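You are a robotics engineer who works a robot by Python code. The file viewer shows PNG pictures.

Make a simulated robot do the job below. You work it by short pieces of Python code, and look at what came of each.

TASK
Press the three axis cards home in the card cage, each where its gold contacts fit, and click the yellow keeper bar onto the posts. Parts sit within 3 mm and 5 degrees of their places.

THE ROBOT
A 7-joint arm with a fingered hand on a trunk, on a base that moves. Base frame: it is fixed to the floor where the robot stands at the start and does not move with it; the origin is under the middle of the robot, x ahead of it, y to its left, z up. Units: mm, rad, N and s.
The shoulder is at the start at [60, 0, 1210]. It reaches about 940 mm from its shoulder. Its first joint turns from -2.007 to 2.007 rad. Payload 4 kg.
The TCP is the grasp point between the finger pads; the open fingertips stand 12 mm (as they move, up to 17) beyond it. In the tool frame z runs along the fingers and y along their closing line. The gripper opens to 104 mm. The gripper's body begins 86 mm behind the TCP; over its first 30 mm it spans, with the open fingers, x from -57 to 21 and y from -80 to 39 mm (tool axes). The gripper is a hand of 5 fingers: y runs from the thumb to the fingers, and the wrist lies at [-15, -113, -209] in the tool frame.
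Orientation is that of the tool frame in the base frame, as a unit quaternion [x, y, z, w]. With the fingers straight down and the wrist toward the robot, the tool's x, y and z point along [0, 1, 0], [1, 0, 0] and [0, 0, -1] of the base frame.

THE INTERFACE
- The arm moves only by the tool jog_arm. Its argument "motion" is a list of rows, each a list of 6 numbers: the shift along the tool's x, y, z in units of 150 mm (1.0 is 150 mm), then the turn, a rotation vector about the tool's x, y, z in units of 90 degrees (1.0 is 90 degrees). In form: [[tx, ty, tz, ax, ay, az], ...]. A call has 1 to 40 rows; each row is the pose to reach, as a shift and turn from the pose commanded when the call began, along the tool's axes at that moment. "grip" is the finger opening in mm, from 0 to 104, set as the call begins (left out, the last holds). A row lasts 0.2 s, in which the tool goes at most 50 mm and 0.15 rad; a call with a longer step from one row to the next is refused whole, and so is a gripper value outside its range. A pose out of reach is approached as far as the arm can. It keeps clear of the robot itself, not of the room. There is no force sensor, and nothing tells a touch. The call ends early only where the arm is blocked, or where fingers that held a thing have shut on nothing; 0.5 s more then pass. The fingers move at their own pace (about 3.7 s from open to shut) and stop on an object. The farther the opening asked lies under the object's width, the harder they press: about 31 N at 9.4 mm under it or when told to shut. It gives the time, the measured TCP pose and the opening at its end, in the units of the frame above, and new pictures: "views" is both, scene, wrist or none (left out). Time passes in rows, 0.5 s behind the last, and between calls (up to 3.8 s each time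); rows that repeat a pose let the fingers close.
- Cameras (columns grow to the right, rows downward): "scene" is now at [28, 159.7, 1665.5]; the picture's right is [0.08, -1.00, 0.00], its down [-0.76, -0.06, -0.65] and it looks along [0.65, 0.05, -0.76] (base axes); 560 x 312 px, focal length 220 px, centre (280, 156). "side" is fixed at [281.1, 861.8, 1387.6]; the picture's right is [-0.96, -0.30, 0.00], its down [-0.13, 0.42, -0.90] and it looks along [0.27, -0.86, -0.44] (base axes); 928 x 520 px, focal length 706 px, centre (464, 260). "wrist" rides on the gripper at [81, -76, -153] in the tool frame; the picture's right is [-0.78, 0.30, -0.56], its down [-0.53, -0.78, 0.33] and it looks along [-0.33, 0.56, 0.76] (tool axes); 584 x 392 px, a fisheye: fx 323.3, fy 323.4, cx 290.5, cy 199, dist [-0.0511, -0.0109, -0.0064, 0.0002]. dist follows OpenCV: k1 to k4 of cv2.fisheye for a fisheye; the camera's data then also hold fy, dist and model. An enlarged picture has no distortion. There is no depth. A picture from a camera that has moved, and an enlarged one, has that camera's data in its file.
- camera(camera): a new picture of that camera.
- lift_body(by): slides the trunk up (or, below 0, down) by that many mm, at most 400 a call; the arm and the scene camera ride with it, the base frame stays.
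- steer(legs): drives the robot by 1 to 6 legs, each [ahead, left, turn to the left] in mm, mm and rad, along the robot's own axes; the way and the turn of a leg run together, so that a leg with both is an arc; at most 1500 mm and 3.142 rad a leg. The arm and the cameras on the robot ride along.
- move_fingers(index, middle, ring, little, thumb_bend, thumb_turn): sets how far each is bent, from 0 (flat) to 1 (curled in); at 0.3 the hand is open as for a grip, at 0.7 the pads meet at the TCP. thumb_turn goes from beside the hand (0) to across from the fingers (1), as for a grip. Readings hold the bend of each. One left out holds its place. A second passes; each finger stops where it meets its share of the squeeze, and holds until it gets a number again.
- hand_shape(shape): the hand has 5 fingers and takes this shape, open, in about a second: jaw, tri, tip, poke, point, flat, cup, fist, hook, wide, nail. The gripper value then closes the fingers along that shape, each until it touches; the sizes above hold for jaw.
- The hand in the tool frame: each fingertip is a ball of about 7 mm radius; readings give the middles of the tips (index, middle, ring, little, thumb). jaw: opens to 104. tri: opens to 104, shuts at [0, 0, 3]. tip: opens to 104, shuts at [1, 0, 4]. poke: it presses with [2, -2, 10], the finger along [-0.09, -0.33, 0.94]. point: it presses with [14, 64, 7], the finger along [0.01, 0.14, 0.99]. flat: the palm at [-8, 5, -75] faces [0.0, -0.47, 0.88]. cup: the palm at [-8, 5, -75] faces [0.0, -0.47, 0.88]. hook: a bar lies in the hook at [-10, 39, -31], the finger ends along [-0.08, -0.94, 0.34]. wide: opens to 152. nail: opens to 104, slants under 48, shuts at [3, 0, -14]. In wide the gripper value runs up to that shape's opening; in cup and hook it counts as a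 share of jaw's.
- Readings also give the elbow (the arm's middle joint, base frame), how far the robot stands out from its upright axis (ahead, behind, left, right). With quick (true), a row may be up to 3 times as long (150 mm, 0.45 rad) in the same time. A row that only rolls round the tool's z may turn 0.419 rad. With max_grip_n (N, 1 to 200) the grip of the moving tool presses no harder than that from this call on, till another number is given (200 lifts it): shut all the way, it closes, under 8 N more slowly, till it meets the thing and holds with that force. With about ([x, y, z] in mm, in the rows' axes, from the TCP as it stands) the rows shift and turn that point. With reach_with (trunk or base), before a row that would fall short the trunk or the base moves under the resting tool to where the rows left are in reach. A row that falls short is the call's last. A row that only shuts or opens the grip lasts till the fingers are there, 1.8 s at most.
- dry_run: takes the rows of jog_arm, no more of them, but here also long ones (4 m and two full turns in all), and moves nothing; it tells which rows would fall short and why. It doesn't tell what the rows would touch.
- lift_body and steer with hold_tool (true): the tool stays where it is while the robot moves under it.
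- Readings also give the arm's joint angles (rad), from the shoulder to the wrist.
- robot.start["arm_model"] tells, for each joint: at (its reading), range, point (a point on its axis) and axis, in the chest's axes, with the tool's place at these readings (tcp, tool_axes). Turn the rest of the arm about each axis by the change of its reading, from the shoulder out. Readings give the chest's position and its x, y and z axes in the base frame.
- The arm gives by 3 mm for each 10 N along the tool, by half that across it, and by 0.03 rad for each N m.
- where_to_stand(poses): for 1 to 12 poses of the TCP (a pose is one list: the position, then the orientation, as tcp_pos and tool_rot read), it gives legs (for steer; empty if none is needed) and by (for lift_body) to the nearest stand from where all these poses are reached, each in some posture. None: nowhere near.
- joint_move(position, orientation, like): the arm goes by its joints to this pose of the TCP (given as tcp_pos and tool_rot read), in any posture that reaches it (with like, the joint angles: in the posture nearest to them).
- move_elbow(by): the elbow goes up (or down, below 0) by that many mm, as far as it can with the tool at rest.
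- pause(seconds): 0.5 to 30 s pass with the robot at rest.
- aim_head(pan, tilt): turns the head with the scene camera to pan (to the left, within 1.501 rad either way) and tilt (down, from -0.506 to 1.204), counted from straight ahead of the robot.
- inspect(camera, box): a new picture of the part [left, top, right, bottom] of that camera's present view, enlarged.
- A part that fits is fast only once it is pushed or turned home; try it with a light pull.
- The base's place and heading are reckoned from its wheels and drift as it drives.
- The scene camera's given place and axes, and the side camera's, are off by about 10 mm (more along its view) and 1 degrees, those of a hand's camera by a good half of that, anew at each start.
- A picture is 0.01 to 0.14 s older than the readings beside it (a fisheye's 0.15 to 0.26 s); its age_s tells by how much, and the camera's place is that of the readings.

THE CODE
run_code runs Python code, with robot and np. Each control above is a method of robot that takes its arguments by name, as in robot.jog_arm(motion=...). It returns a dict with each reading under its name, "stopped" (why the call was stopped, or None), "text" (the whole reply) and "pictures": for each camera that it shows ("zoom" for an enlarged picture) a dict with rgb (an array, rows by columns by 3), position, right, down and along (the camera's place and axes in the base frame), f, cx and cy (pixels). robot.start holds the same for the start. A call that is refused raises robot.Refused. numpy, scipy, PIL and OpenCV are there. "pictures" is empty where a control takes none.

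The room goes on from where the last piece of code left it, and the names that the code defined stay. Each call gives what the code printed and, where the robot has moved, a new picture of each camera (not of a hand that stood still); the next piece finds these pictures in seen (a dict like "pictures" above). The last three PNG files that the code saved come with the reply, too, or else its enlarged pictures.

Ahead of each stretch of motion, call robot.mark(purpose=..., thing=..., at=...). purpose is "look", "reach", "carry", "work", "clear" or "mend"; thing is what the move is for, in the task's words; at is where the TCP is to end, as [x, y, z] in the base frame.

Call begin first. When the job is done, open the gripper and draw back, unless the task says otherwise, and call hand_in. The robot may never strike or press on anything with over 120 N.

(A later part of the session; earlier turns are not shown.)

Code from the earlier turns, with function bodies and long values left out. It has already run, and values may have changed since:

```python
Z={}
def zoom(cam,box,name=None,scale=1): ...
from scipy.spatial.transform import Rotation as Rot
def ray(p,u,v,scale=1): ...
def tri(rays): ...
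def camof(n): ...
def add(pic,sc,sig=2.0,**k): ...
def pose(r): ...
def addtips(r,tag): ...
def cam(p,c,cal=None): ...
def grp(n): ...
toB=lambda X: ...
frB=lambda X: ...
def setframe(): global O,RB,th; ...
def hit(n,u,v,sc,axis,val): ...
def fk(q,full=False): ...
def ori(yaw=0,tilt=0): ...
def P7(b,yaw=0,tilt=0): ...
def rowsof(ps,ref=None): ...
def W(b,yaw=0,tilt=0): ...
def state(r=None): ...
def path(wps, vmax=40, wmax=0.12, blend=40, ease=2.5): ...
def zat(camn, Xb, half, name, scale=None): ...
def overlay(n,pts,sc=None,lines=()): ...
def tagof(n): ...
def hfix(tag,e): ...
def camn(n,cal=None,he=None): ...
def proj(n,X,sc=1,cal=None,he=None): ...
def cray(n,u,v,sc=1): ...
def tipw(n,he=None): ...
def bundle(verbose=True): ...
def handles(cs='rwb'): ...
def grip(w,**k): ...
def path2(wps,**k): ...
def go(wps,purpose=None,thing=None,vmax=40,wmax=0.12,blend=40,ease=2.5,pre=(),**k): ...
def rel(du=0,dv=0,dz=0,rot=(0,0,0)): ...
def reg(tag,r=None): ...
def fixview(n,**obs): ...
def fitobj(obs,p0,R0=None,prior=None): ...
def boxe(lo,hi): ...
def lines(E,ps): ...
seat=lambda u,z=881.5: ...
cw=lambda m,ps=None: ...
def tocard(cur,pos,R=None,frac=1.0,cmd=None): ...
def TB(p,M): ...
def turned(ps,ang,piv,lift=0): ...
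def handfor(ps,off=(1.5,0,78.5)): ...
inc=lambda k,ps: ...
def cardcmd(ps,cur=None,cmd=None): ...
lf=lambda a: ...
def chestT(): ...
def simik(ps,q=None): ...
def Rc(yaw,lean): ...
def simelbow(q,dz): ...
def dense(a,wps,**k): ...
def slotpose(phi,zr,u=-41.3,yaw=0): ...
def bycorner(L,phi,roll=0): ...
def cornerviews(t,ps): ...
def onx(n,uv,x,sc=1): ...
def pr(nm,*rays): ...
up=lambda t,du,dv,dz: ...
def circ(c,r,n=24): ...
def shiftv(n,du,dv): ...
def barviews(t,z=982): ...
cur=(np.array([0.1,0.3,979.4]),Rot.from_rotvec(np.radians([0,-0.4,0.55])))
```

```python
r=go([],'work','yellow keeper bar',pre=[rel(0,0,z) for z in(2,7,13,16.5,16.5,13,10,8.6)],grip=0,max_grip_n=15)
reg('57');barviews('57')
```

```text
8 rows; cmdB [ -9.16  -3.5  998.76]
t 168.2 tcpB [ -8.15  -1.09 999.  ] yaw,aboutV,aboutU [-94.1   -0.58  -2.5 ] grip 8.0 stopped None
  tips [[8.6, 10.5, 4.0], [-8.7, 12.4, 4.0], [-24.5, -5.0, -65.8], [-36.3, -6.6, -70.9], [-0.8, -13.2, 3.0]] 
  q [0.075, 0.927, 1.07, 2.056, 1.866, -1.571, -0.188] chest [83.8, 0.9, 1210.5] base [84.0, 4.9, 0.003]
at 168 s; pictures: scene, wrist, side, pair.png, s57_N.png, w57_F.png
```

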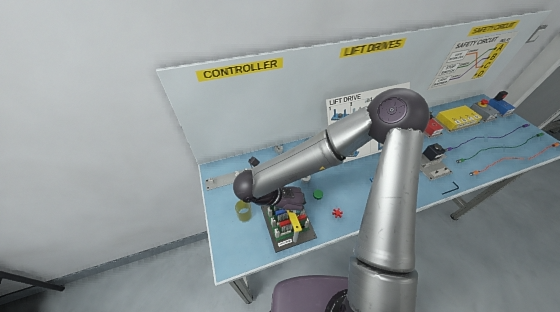

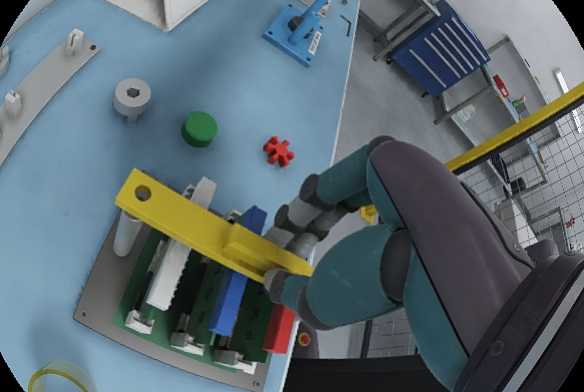

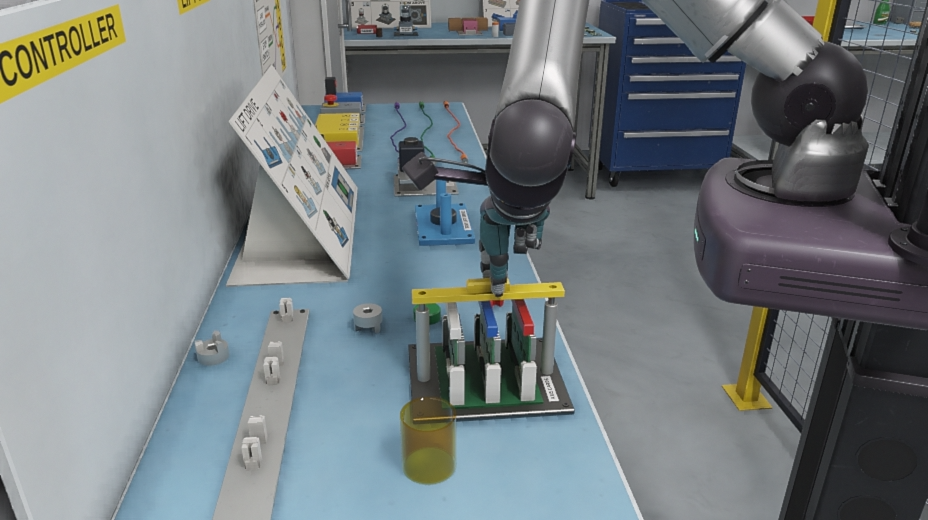

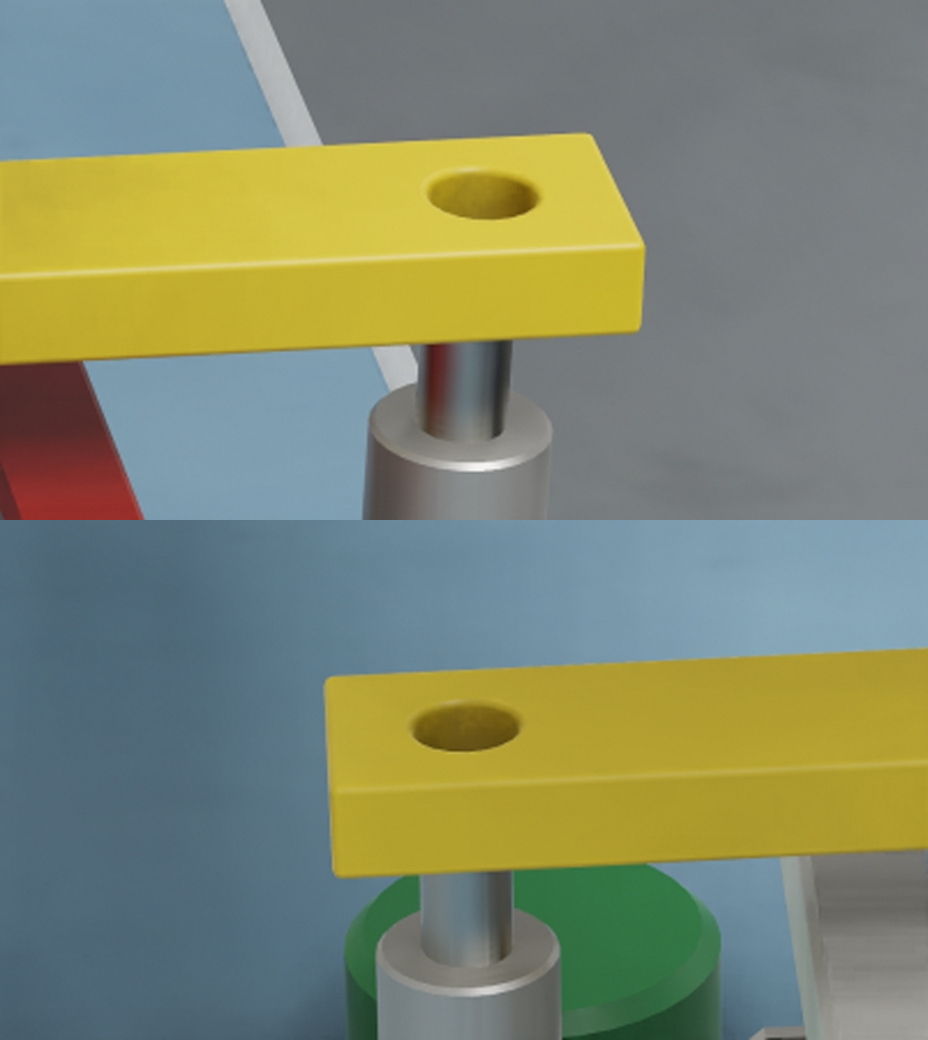

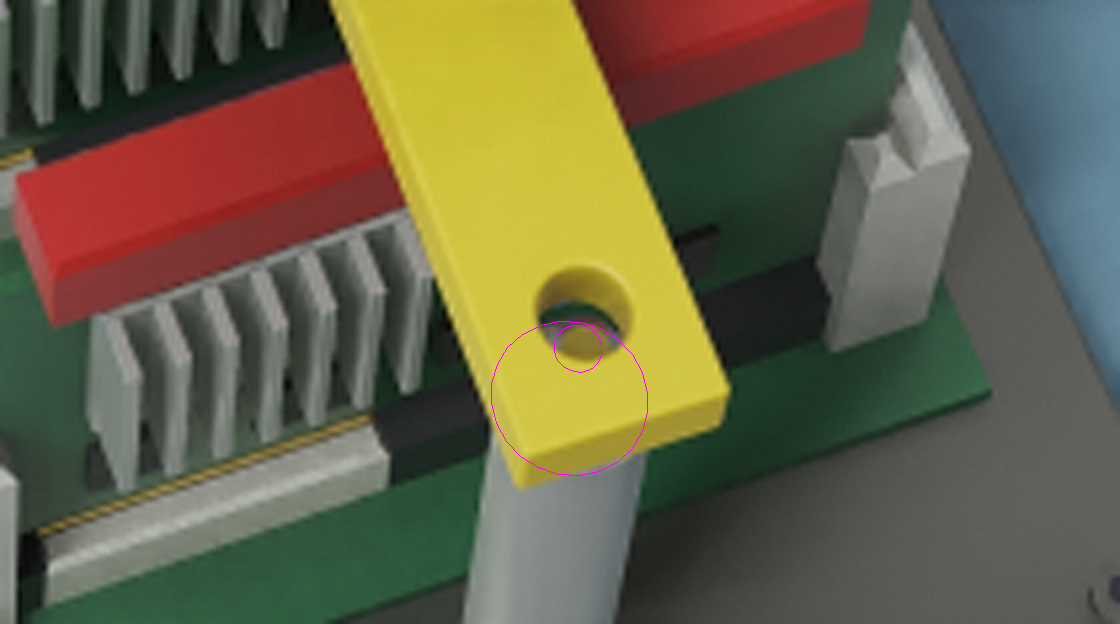

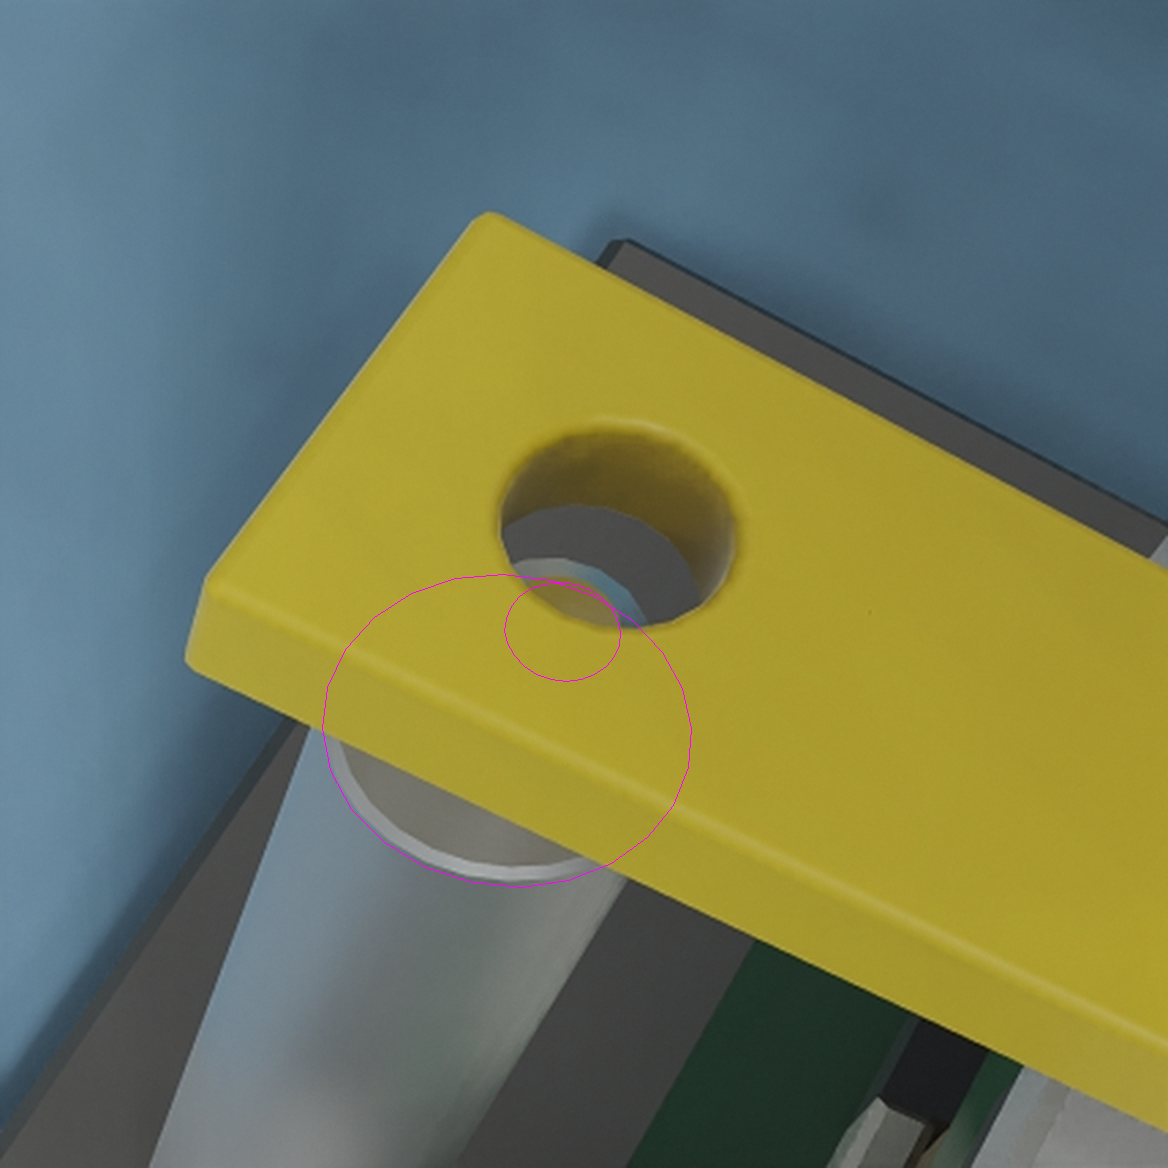

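```python
shiftv('w57_F',0,-5);shiftv('s57_N',2,0)
hN=toB(pr('holeN',cray('d57_N',483,193),cray('s57_N',584,312,2)))
hF=toB(pr('holeF',cray('d57_F',466,205),cray('w57_F',618,524,2)))
pr('NL',cray('d57_N',646,243),cray('s57_N',526,457,2));pr('NR',cray('d57_N',591,133),cray('s57_N',731,386,2))
pr('FL',cray('d57_F',332,272),cray('w57_F',204,581,2));pr('FR',cray('d57_F',325,157),cray('w57_F',484,207,2))
```

```text
holeN [-78.41   0.51 989.24] [0.0, 0.0]
holeF [ 77.91  -1.29 987.87] [0.2, 0.2]
NL [-90.15  11.42 989.61] [0.1, 0.1]
NR [-90.2  -10.23 988.98] [0.2, 0.2]
FL [ 89.96   9.2  987.76] [0.2, 0.2]
FR [ 89.57 -12.45 987.18] [0.1, 0.1]
at 168 s; pictures: none, as the robot has not moved
```

```python
cur=(np.array([-0.1,-0.35,980.55]),Rot.from_rotvec(np.radians([0,0.4,-0.55])))
r=go([],'work','yellow keeper bar',pre=[tocard(cur,[0,0,z]) for z in(979.6,977.8,975,972,970)])
reg('58');barviews('58')
```

```text
5 rows; cmdB [ -9.15  -3.24 988.15]
t 169.6 tcpB [ -7.24  -2.02 989.2 ] yaw,aboutV,aboutU [-93.65  -0.92  -2.57] grip 8.1 stopped None
  tips [[8.6, 10.5, 4.0], [-8.7, 12.4, 4.0], [-24.5, -5.0, -65.8], [-36.3, -6.6, -70.9], [-0.8, -13.2, 3.0]] 
  q [0.061, 0.946, 1.047, 2.063, 1.838, -1.557, -0.166] chest [83.9, 0.9, 1210.5] base [84.0, 4.9, 0.003]
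at 170 s; pictures: scene, wrist, side, pair.png, s58_N.png, w58_F.png
```

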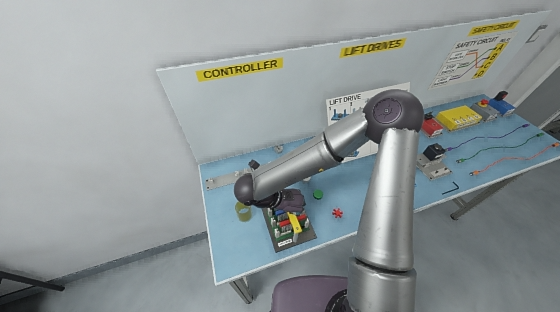

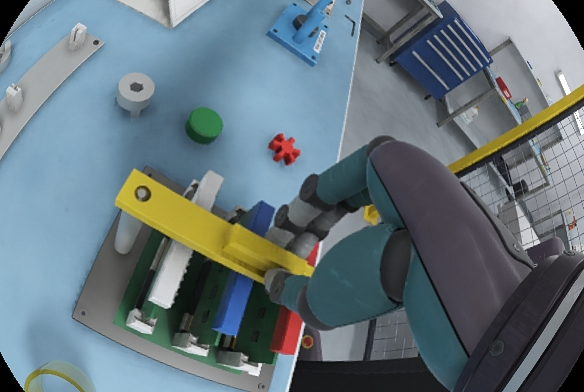

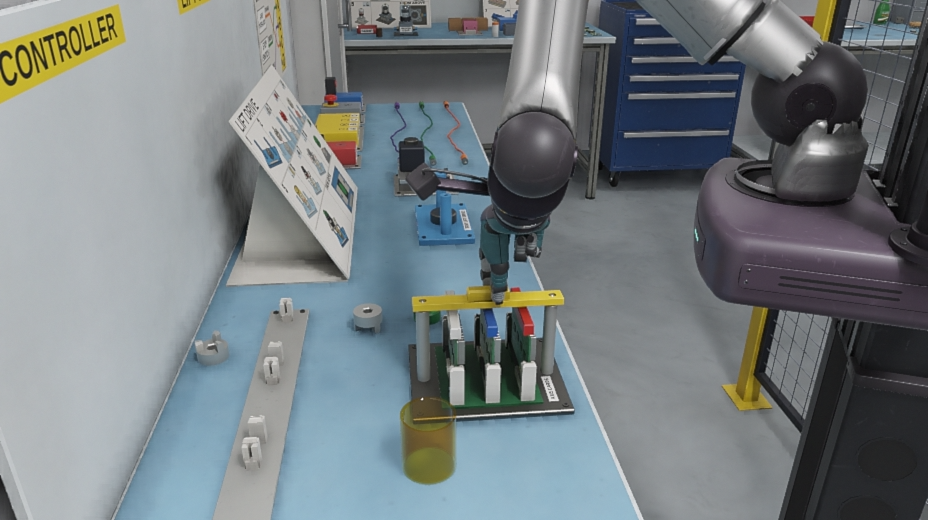

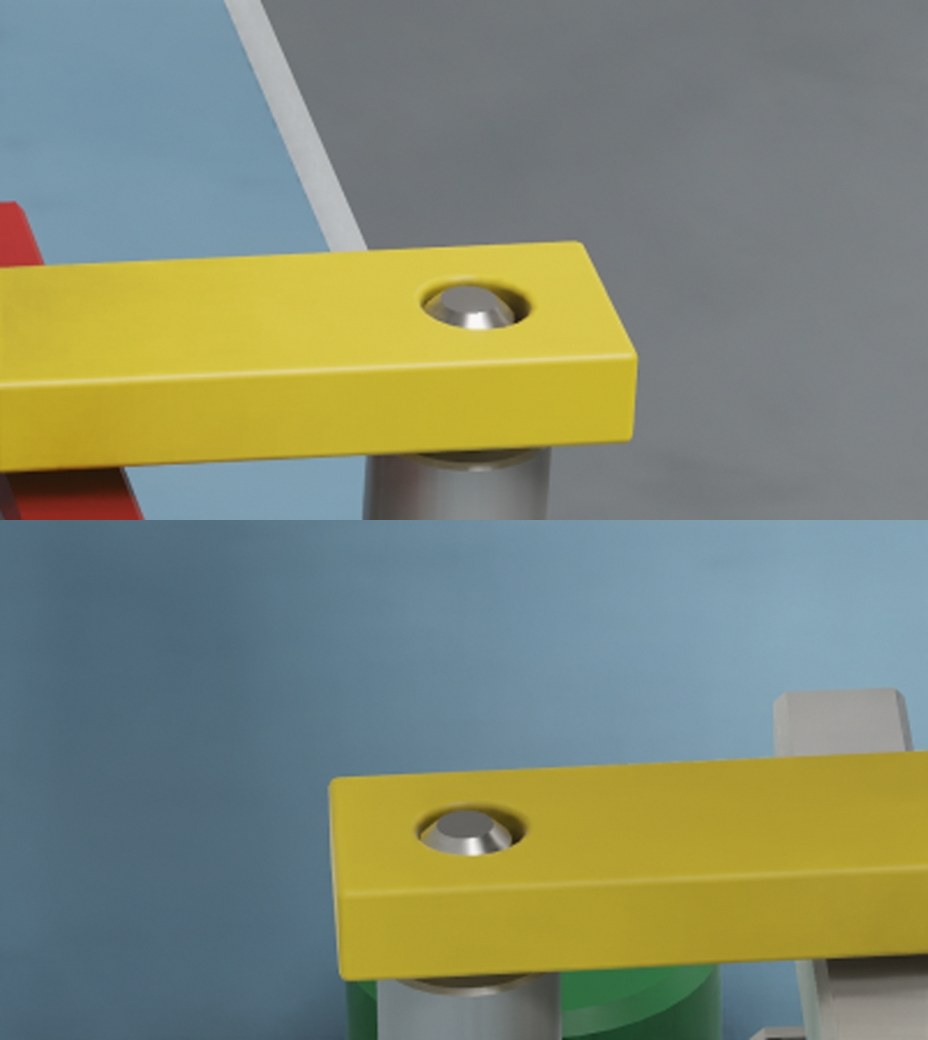

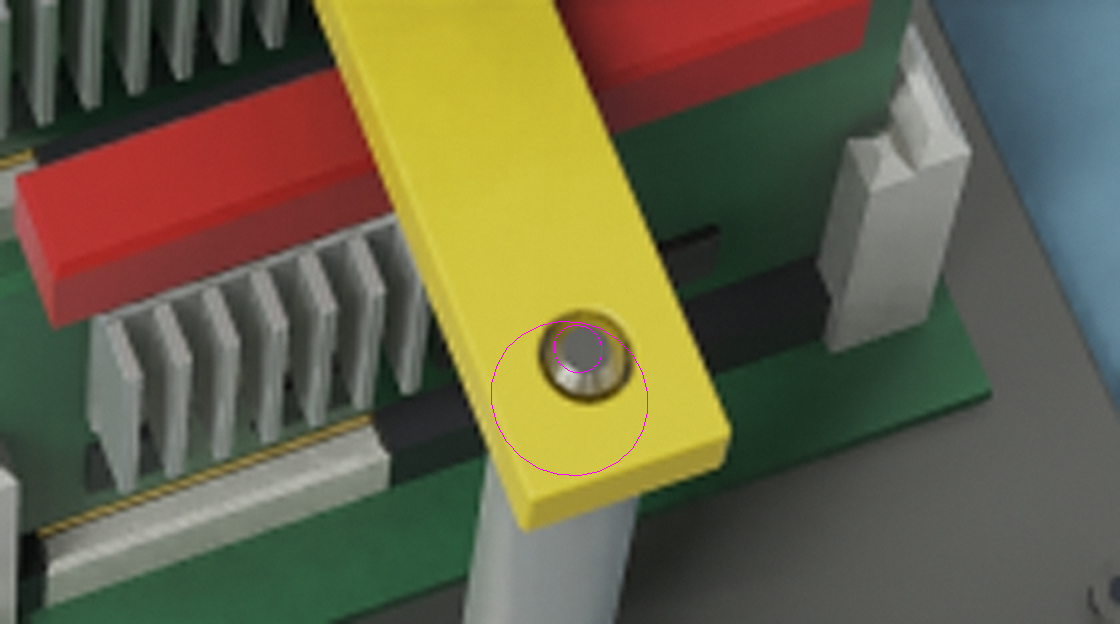

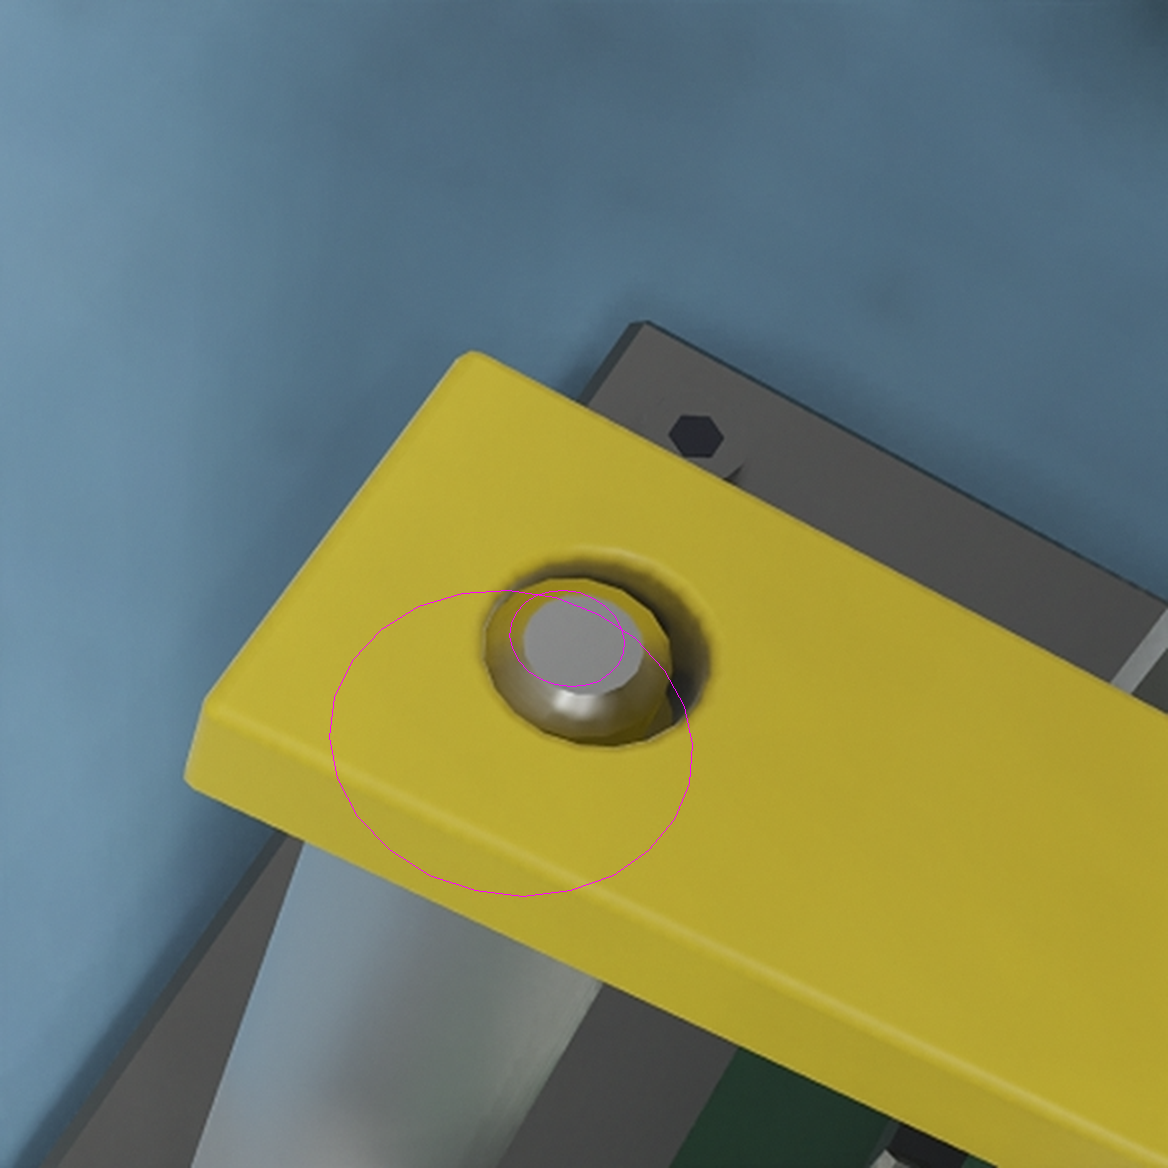

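```python
r=go([],'work','yellow keeper bar',pre=[rel(0,0,-z) for z in(1,3,6,9.5,12.5,14.5)])
reg('59');barviews('59')
def dshift(a,b,box):
    import cv2
    g=lambda n:Z[n]['rgb'][box[1]:box[3],box[0]:box[2]].astype(np.float32)@np.array([.5,.5,-1],np.float32)
    w=np.eye(2,3,dtype=np.float32);cc,w=cv2.findTransformECC(g(a),g(b),w,cv2.MOTION_TRANSLATION,(3,200,1e-6),None,9);return (w[:,2]/[11.4,10.1]).round(2)
print('mm vs first press: near',dshift('d55_N','d59_N',(560,230,680,500)),'far',dshift('d55_F','d59_F',(280,230,400,470)))
```

```text
6 rows; cmdB [ -9.15  -3.24 973.65]
t 171.1 tcpB [ -7.18  -1.61 985.  ] yaw,aboutV,aboutU [-93.53  -1.29  -3.01] grip 9.1 stopped None
  tips [[8.6, 10.5, 4.0], [-8.7, 12.4, 4.0], [-24.5, -5.0, -65.8], [-36.3, -6.6, -70.9], [-1.4, -13.1, 2.3]] 
  q [0.049, 0.958, 1.033, 2.059, 1.822, -1.557, -0.157] chest [82.4, 1.5, 1211.2] base [84.0, 4.9, 0.003]
mm vs first press: near [0.01 0.08] far [ 0.01 -0.05]
at 171 s; pictures: scene, wrist, side, pair.png, s59_N.png, w59_F.png
```

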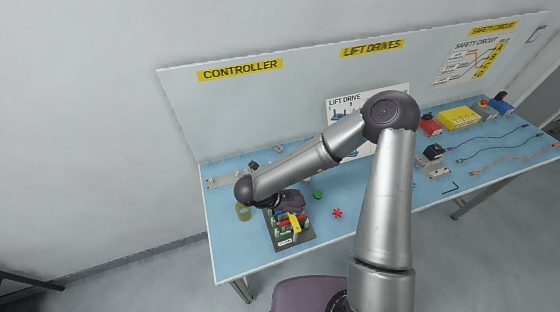

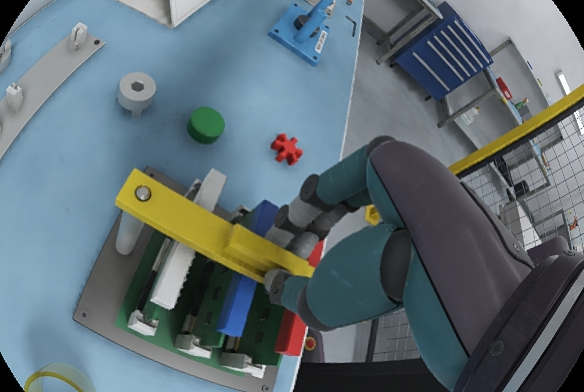

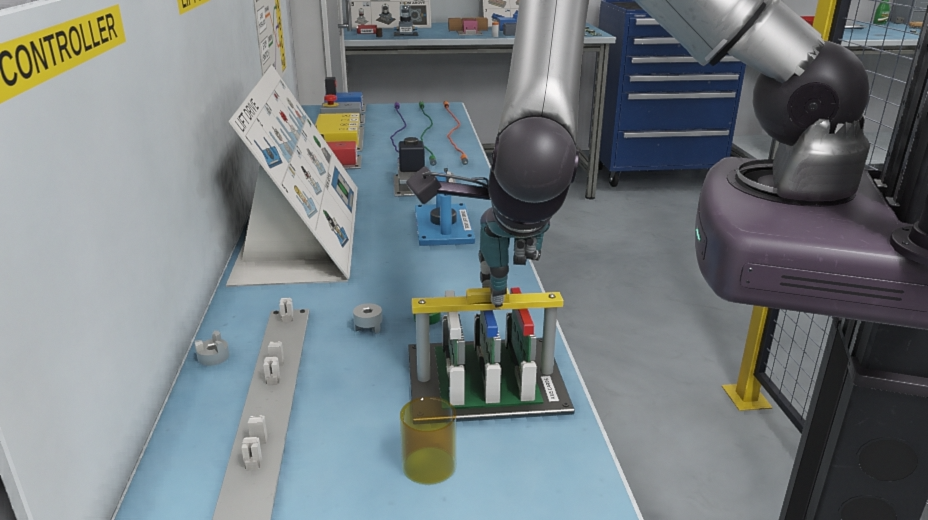

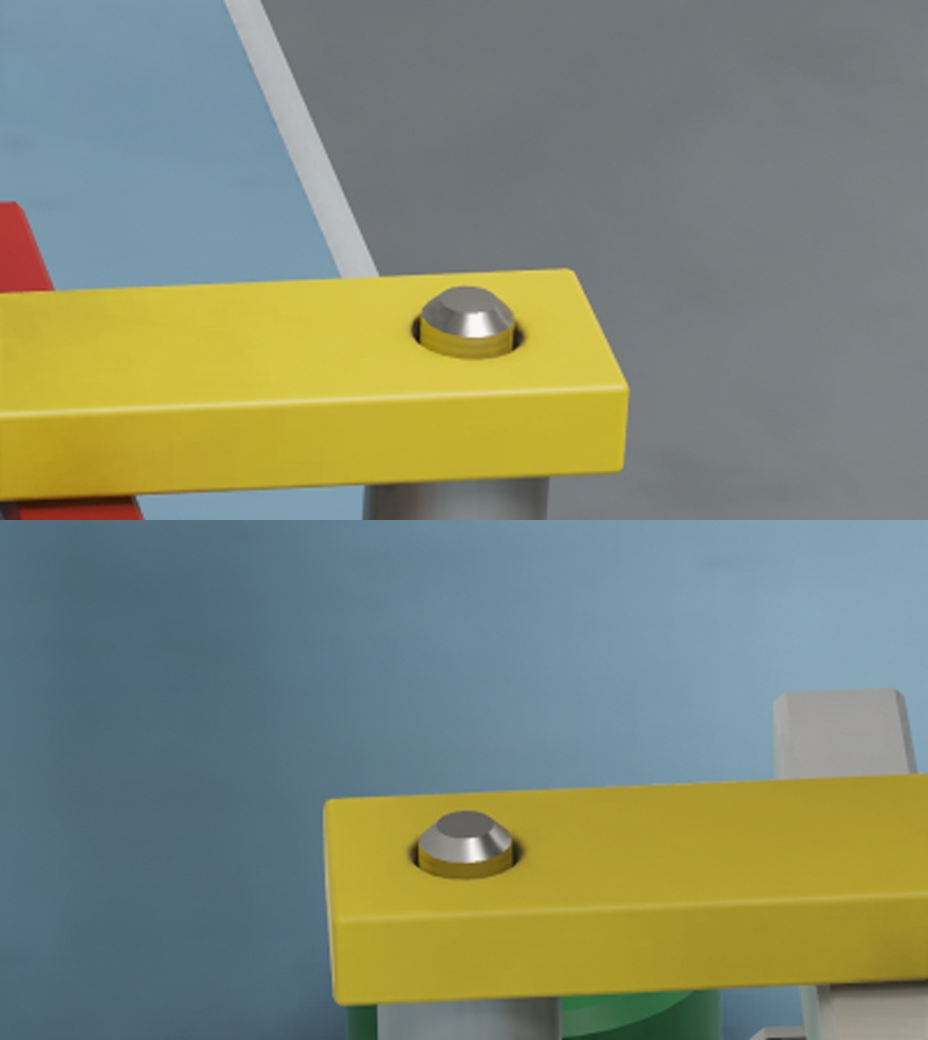

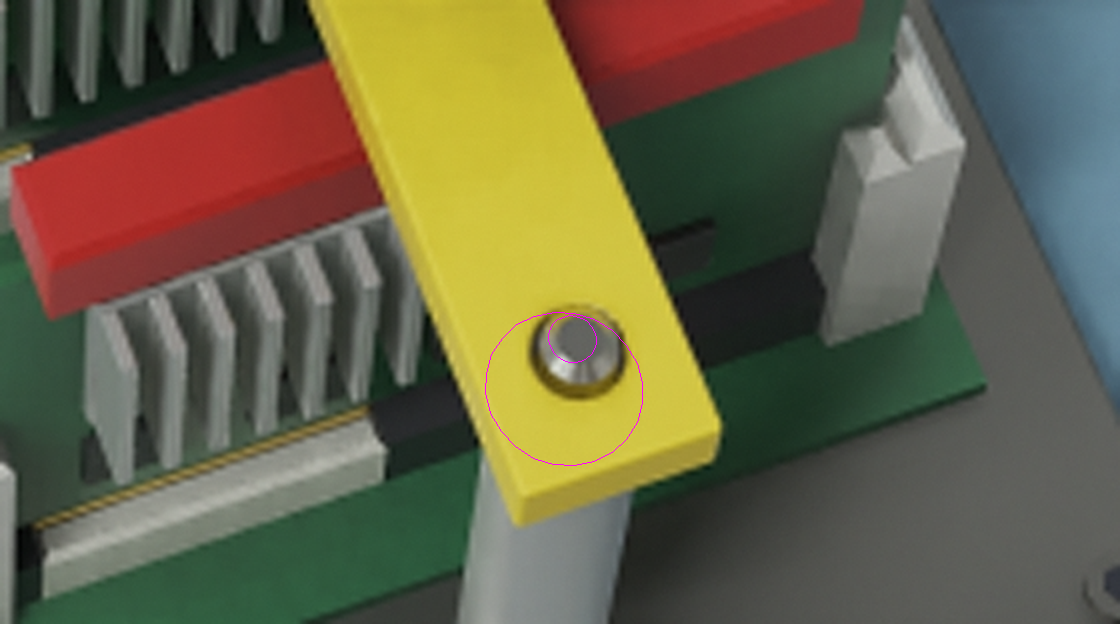

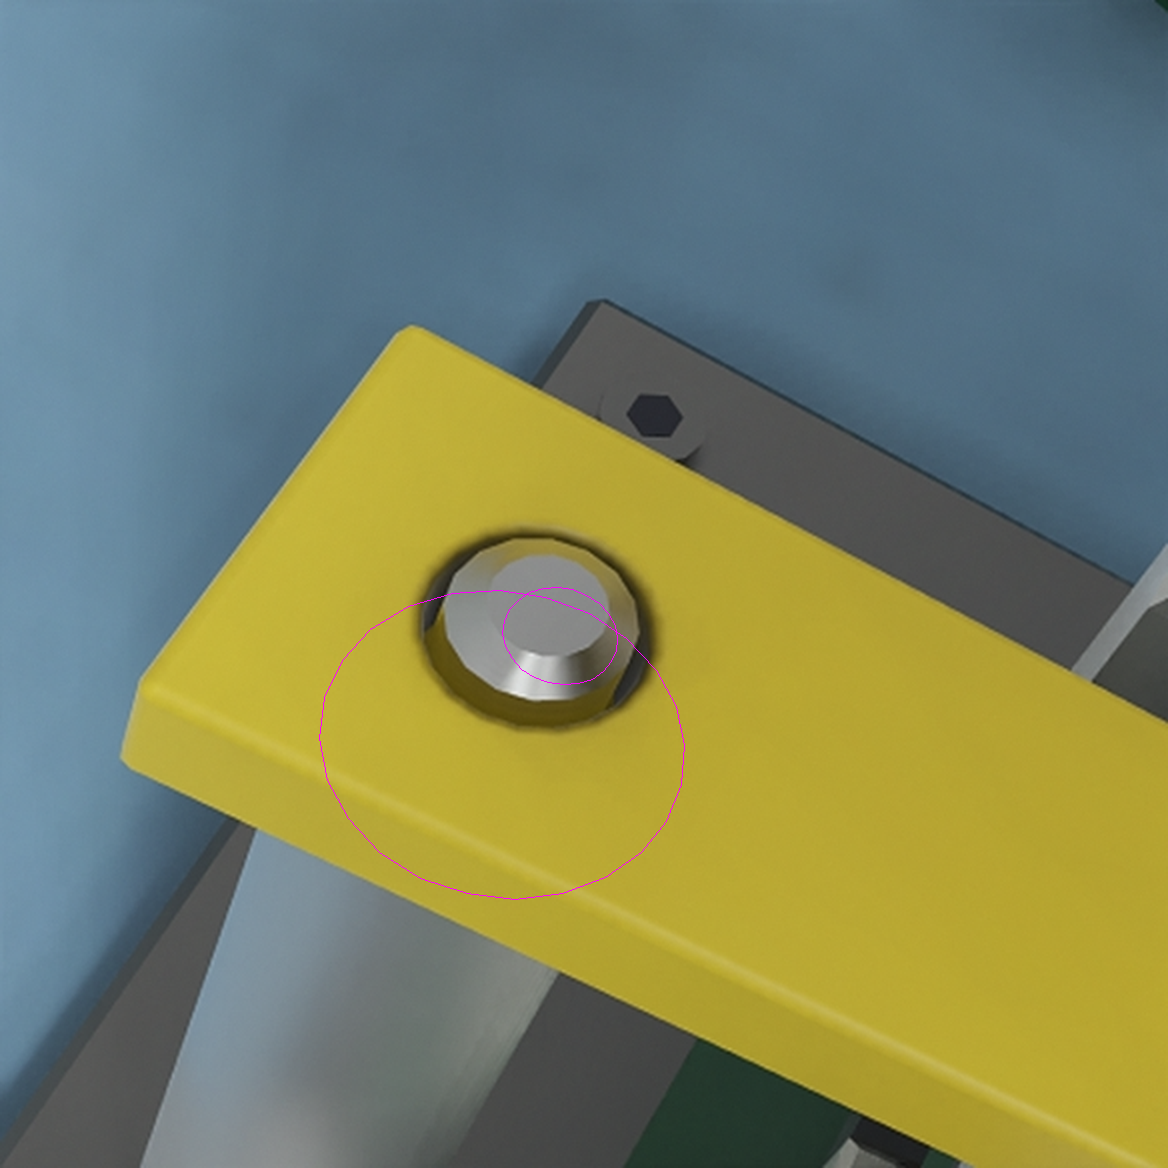

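```python
r=go([],'work','yellow keeper bar',pre=[rel(0,0,z) for z in(3.5,8.5,11.8,13.2,13.8)])
reg('60');barviews('60')
print('mm vs pressed: near',dshift('d59_N','d60_N',(560,230,680,500)),'far',dshift('d59_F','d60_F',(280,230,400,470)))
```

```text
5 rows; cmdB [ -9.15  -3.24 987.45]
t 172.3 tcpB [ -7.14  -0.76 986.1 ] yaw,aboutV,aboutU [-93.63  -0.9   -2.69] grip 8.0 stopped None
  tips [[8.6, 10.5, 4.0], [-8.7, 12.4, 4.0], [-24.5, -5.0, -65.8], [-36.3, -6.6, -70.9], [-1.4, -13.1, 2.3]] 
  q [0.054, 0.948, 1.038, 2.063, 1.834, -1.553, -0.164] chest [84.0, 1.8, 1209.7] base [84.0, 4.9, 0.003]
mm vs pressed: near [ 0.   -0.01] far [-0.  0.]
at 172 s; pictures: scene, wrist, side, pair.png, s60_N.png, w60_F.png
```

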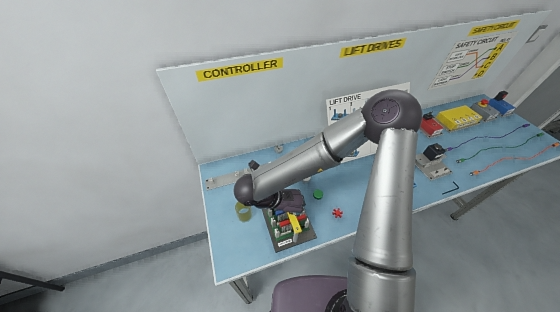

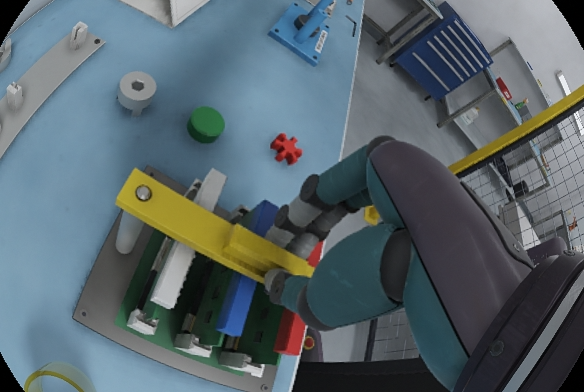

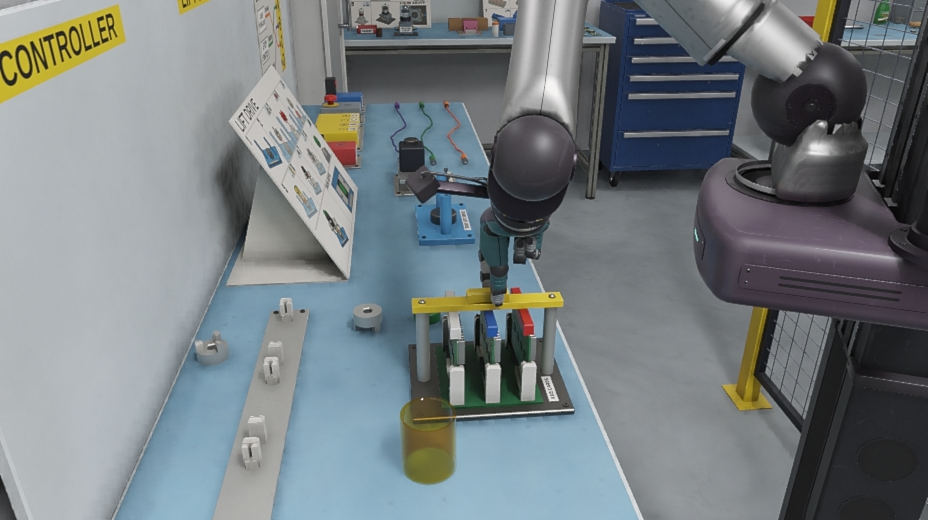

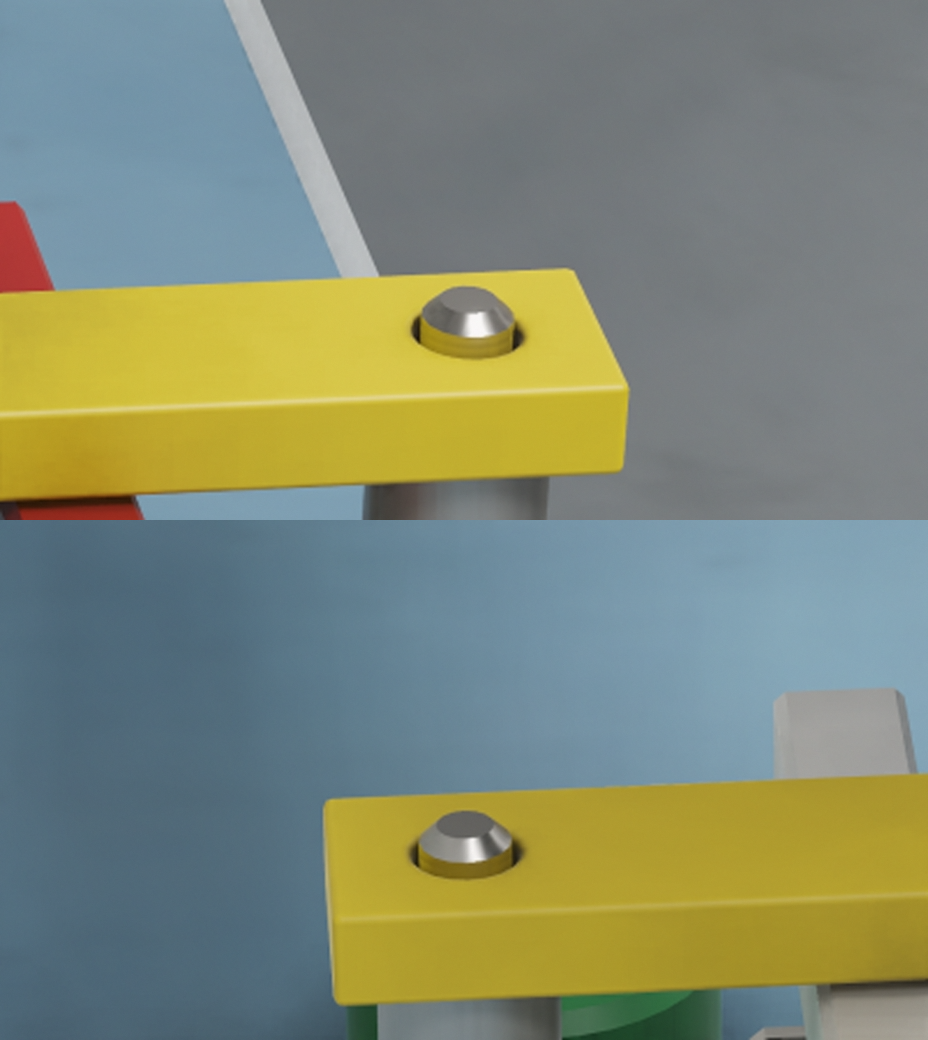

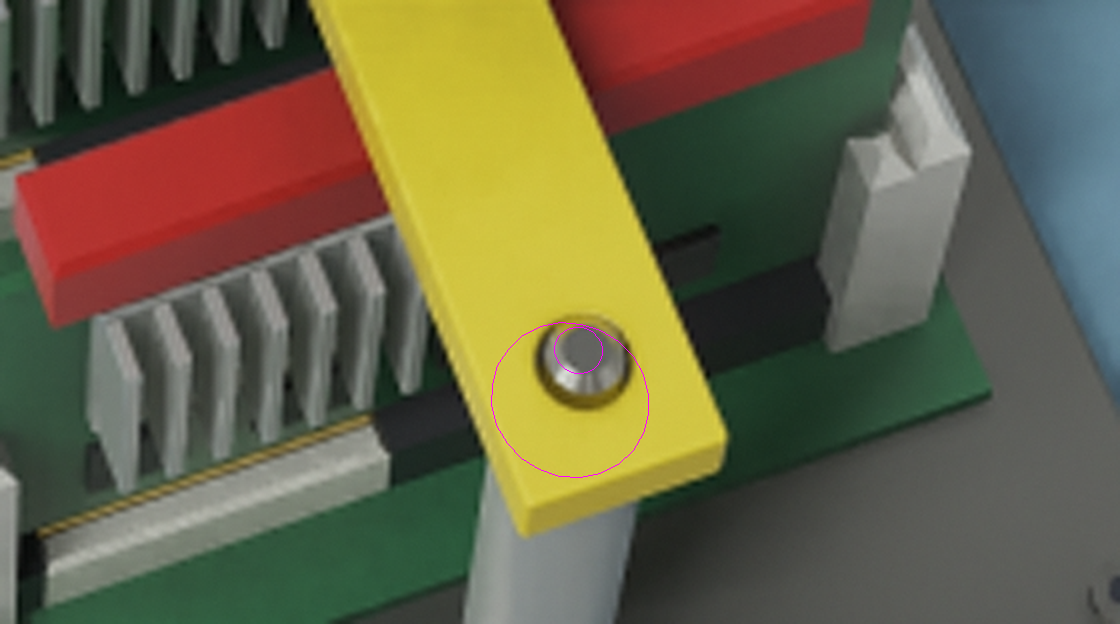

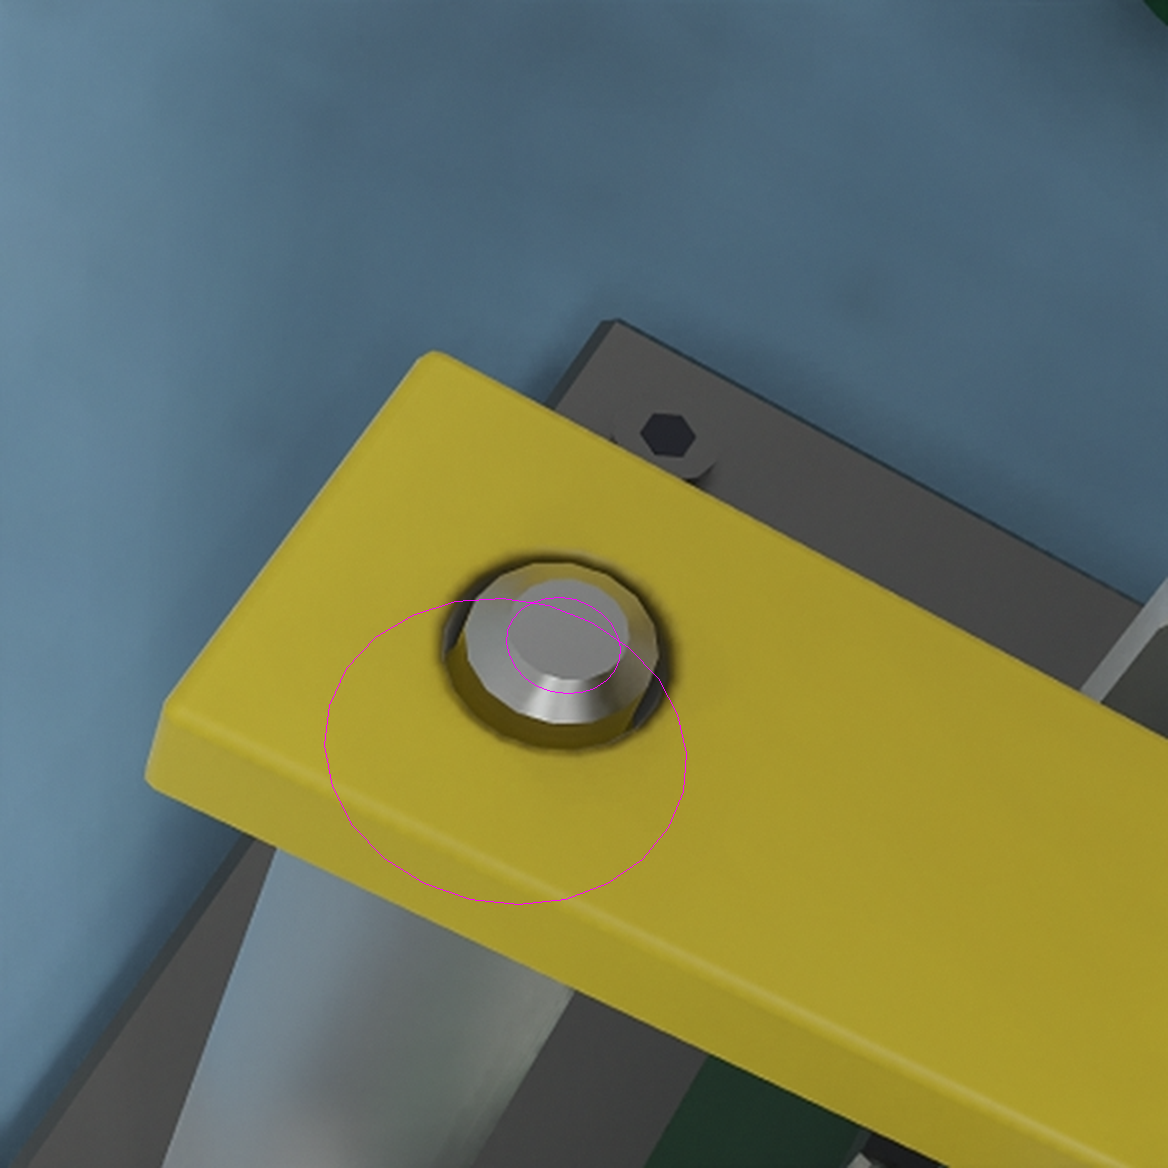

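```python
r=go([],'clear','yellow keeper bar',pre=[rel(0,0,-1)]*4+[rel(0,0,z) for z in(2,14,38,70,102,124,134)],grip=50)
reg('61')
zat('side',[-78,0,982],40,'d61_N');zat('side',[78,0,982],40,'d61_F')
print('mm vs pressed: near',dshift('d59_N','d61_N',(560,230,680,500)),'far',dshift('d59_F','d61_F',(280,230,400,470)))
zat('side',[0,0,925],150,'d61_a');zat('scene',[-10,0,930],170,'s61_a');zat('wrist',[0,0,930],110,'w61_a')
```

```text
11 rows; cmdB [  -9.15   -3.24 1121.45]
t 175.0 tcpB [  -6.83   -1.55 1123.  ] yaw,aboutV,aboutU [-93.63  -0.92  -2.57] grip 50.3 stopped None
  tips [[8.3, 31.5, 3.8], [-9.0, 31.9, 4.0], [-25.0, -6.6, -55.6], [-36.3, -7.1, -60.8], [0.1, -33.1, 3.1]] 
  q [0.26, 0.661, 1.34, 2.002, 2.08, -1.709, -0.429] chest [83.3, 1.6, 1208.9] base [84.0, 4.9, 0.003]
mm vs pressed: near [ 0.01 -0.15] far [0.02 0.15]
at 175 s; pictures: scene, wrist, side, d61_a.png, s61_a.png, w61_a.png
```

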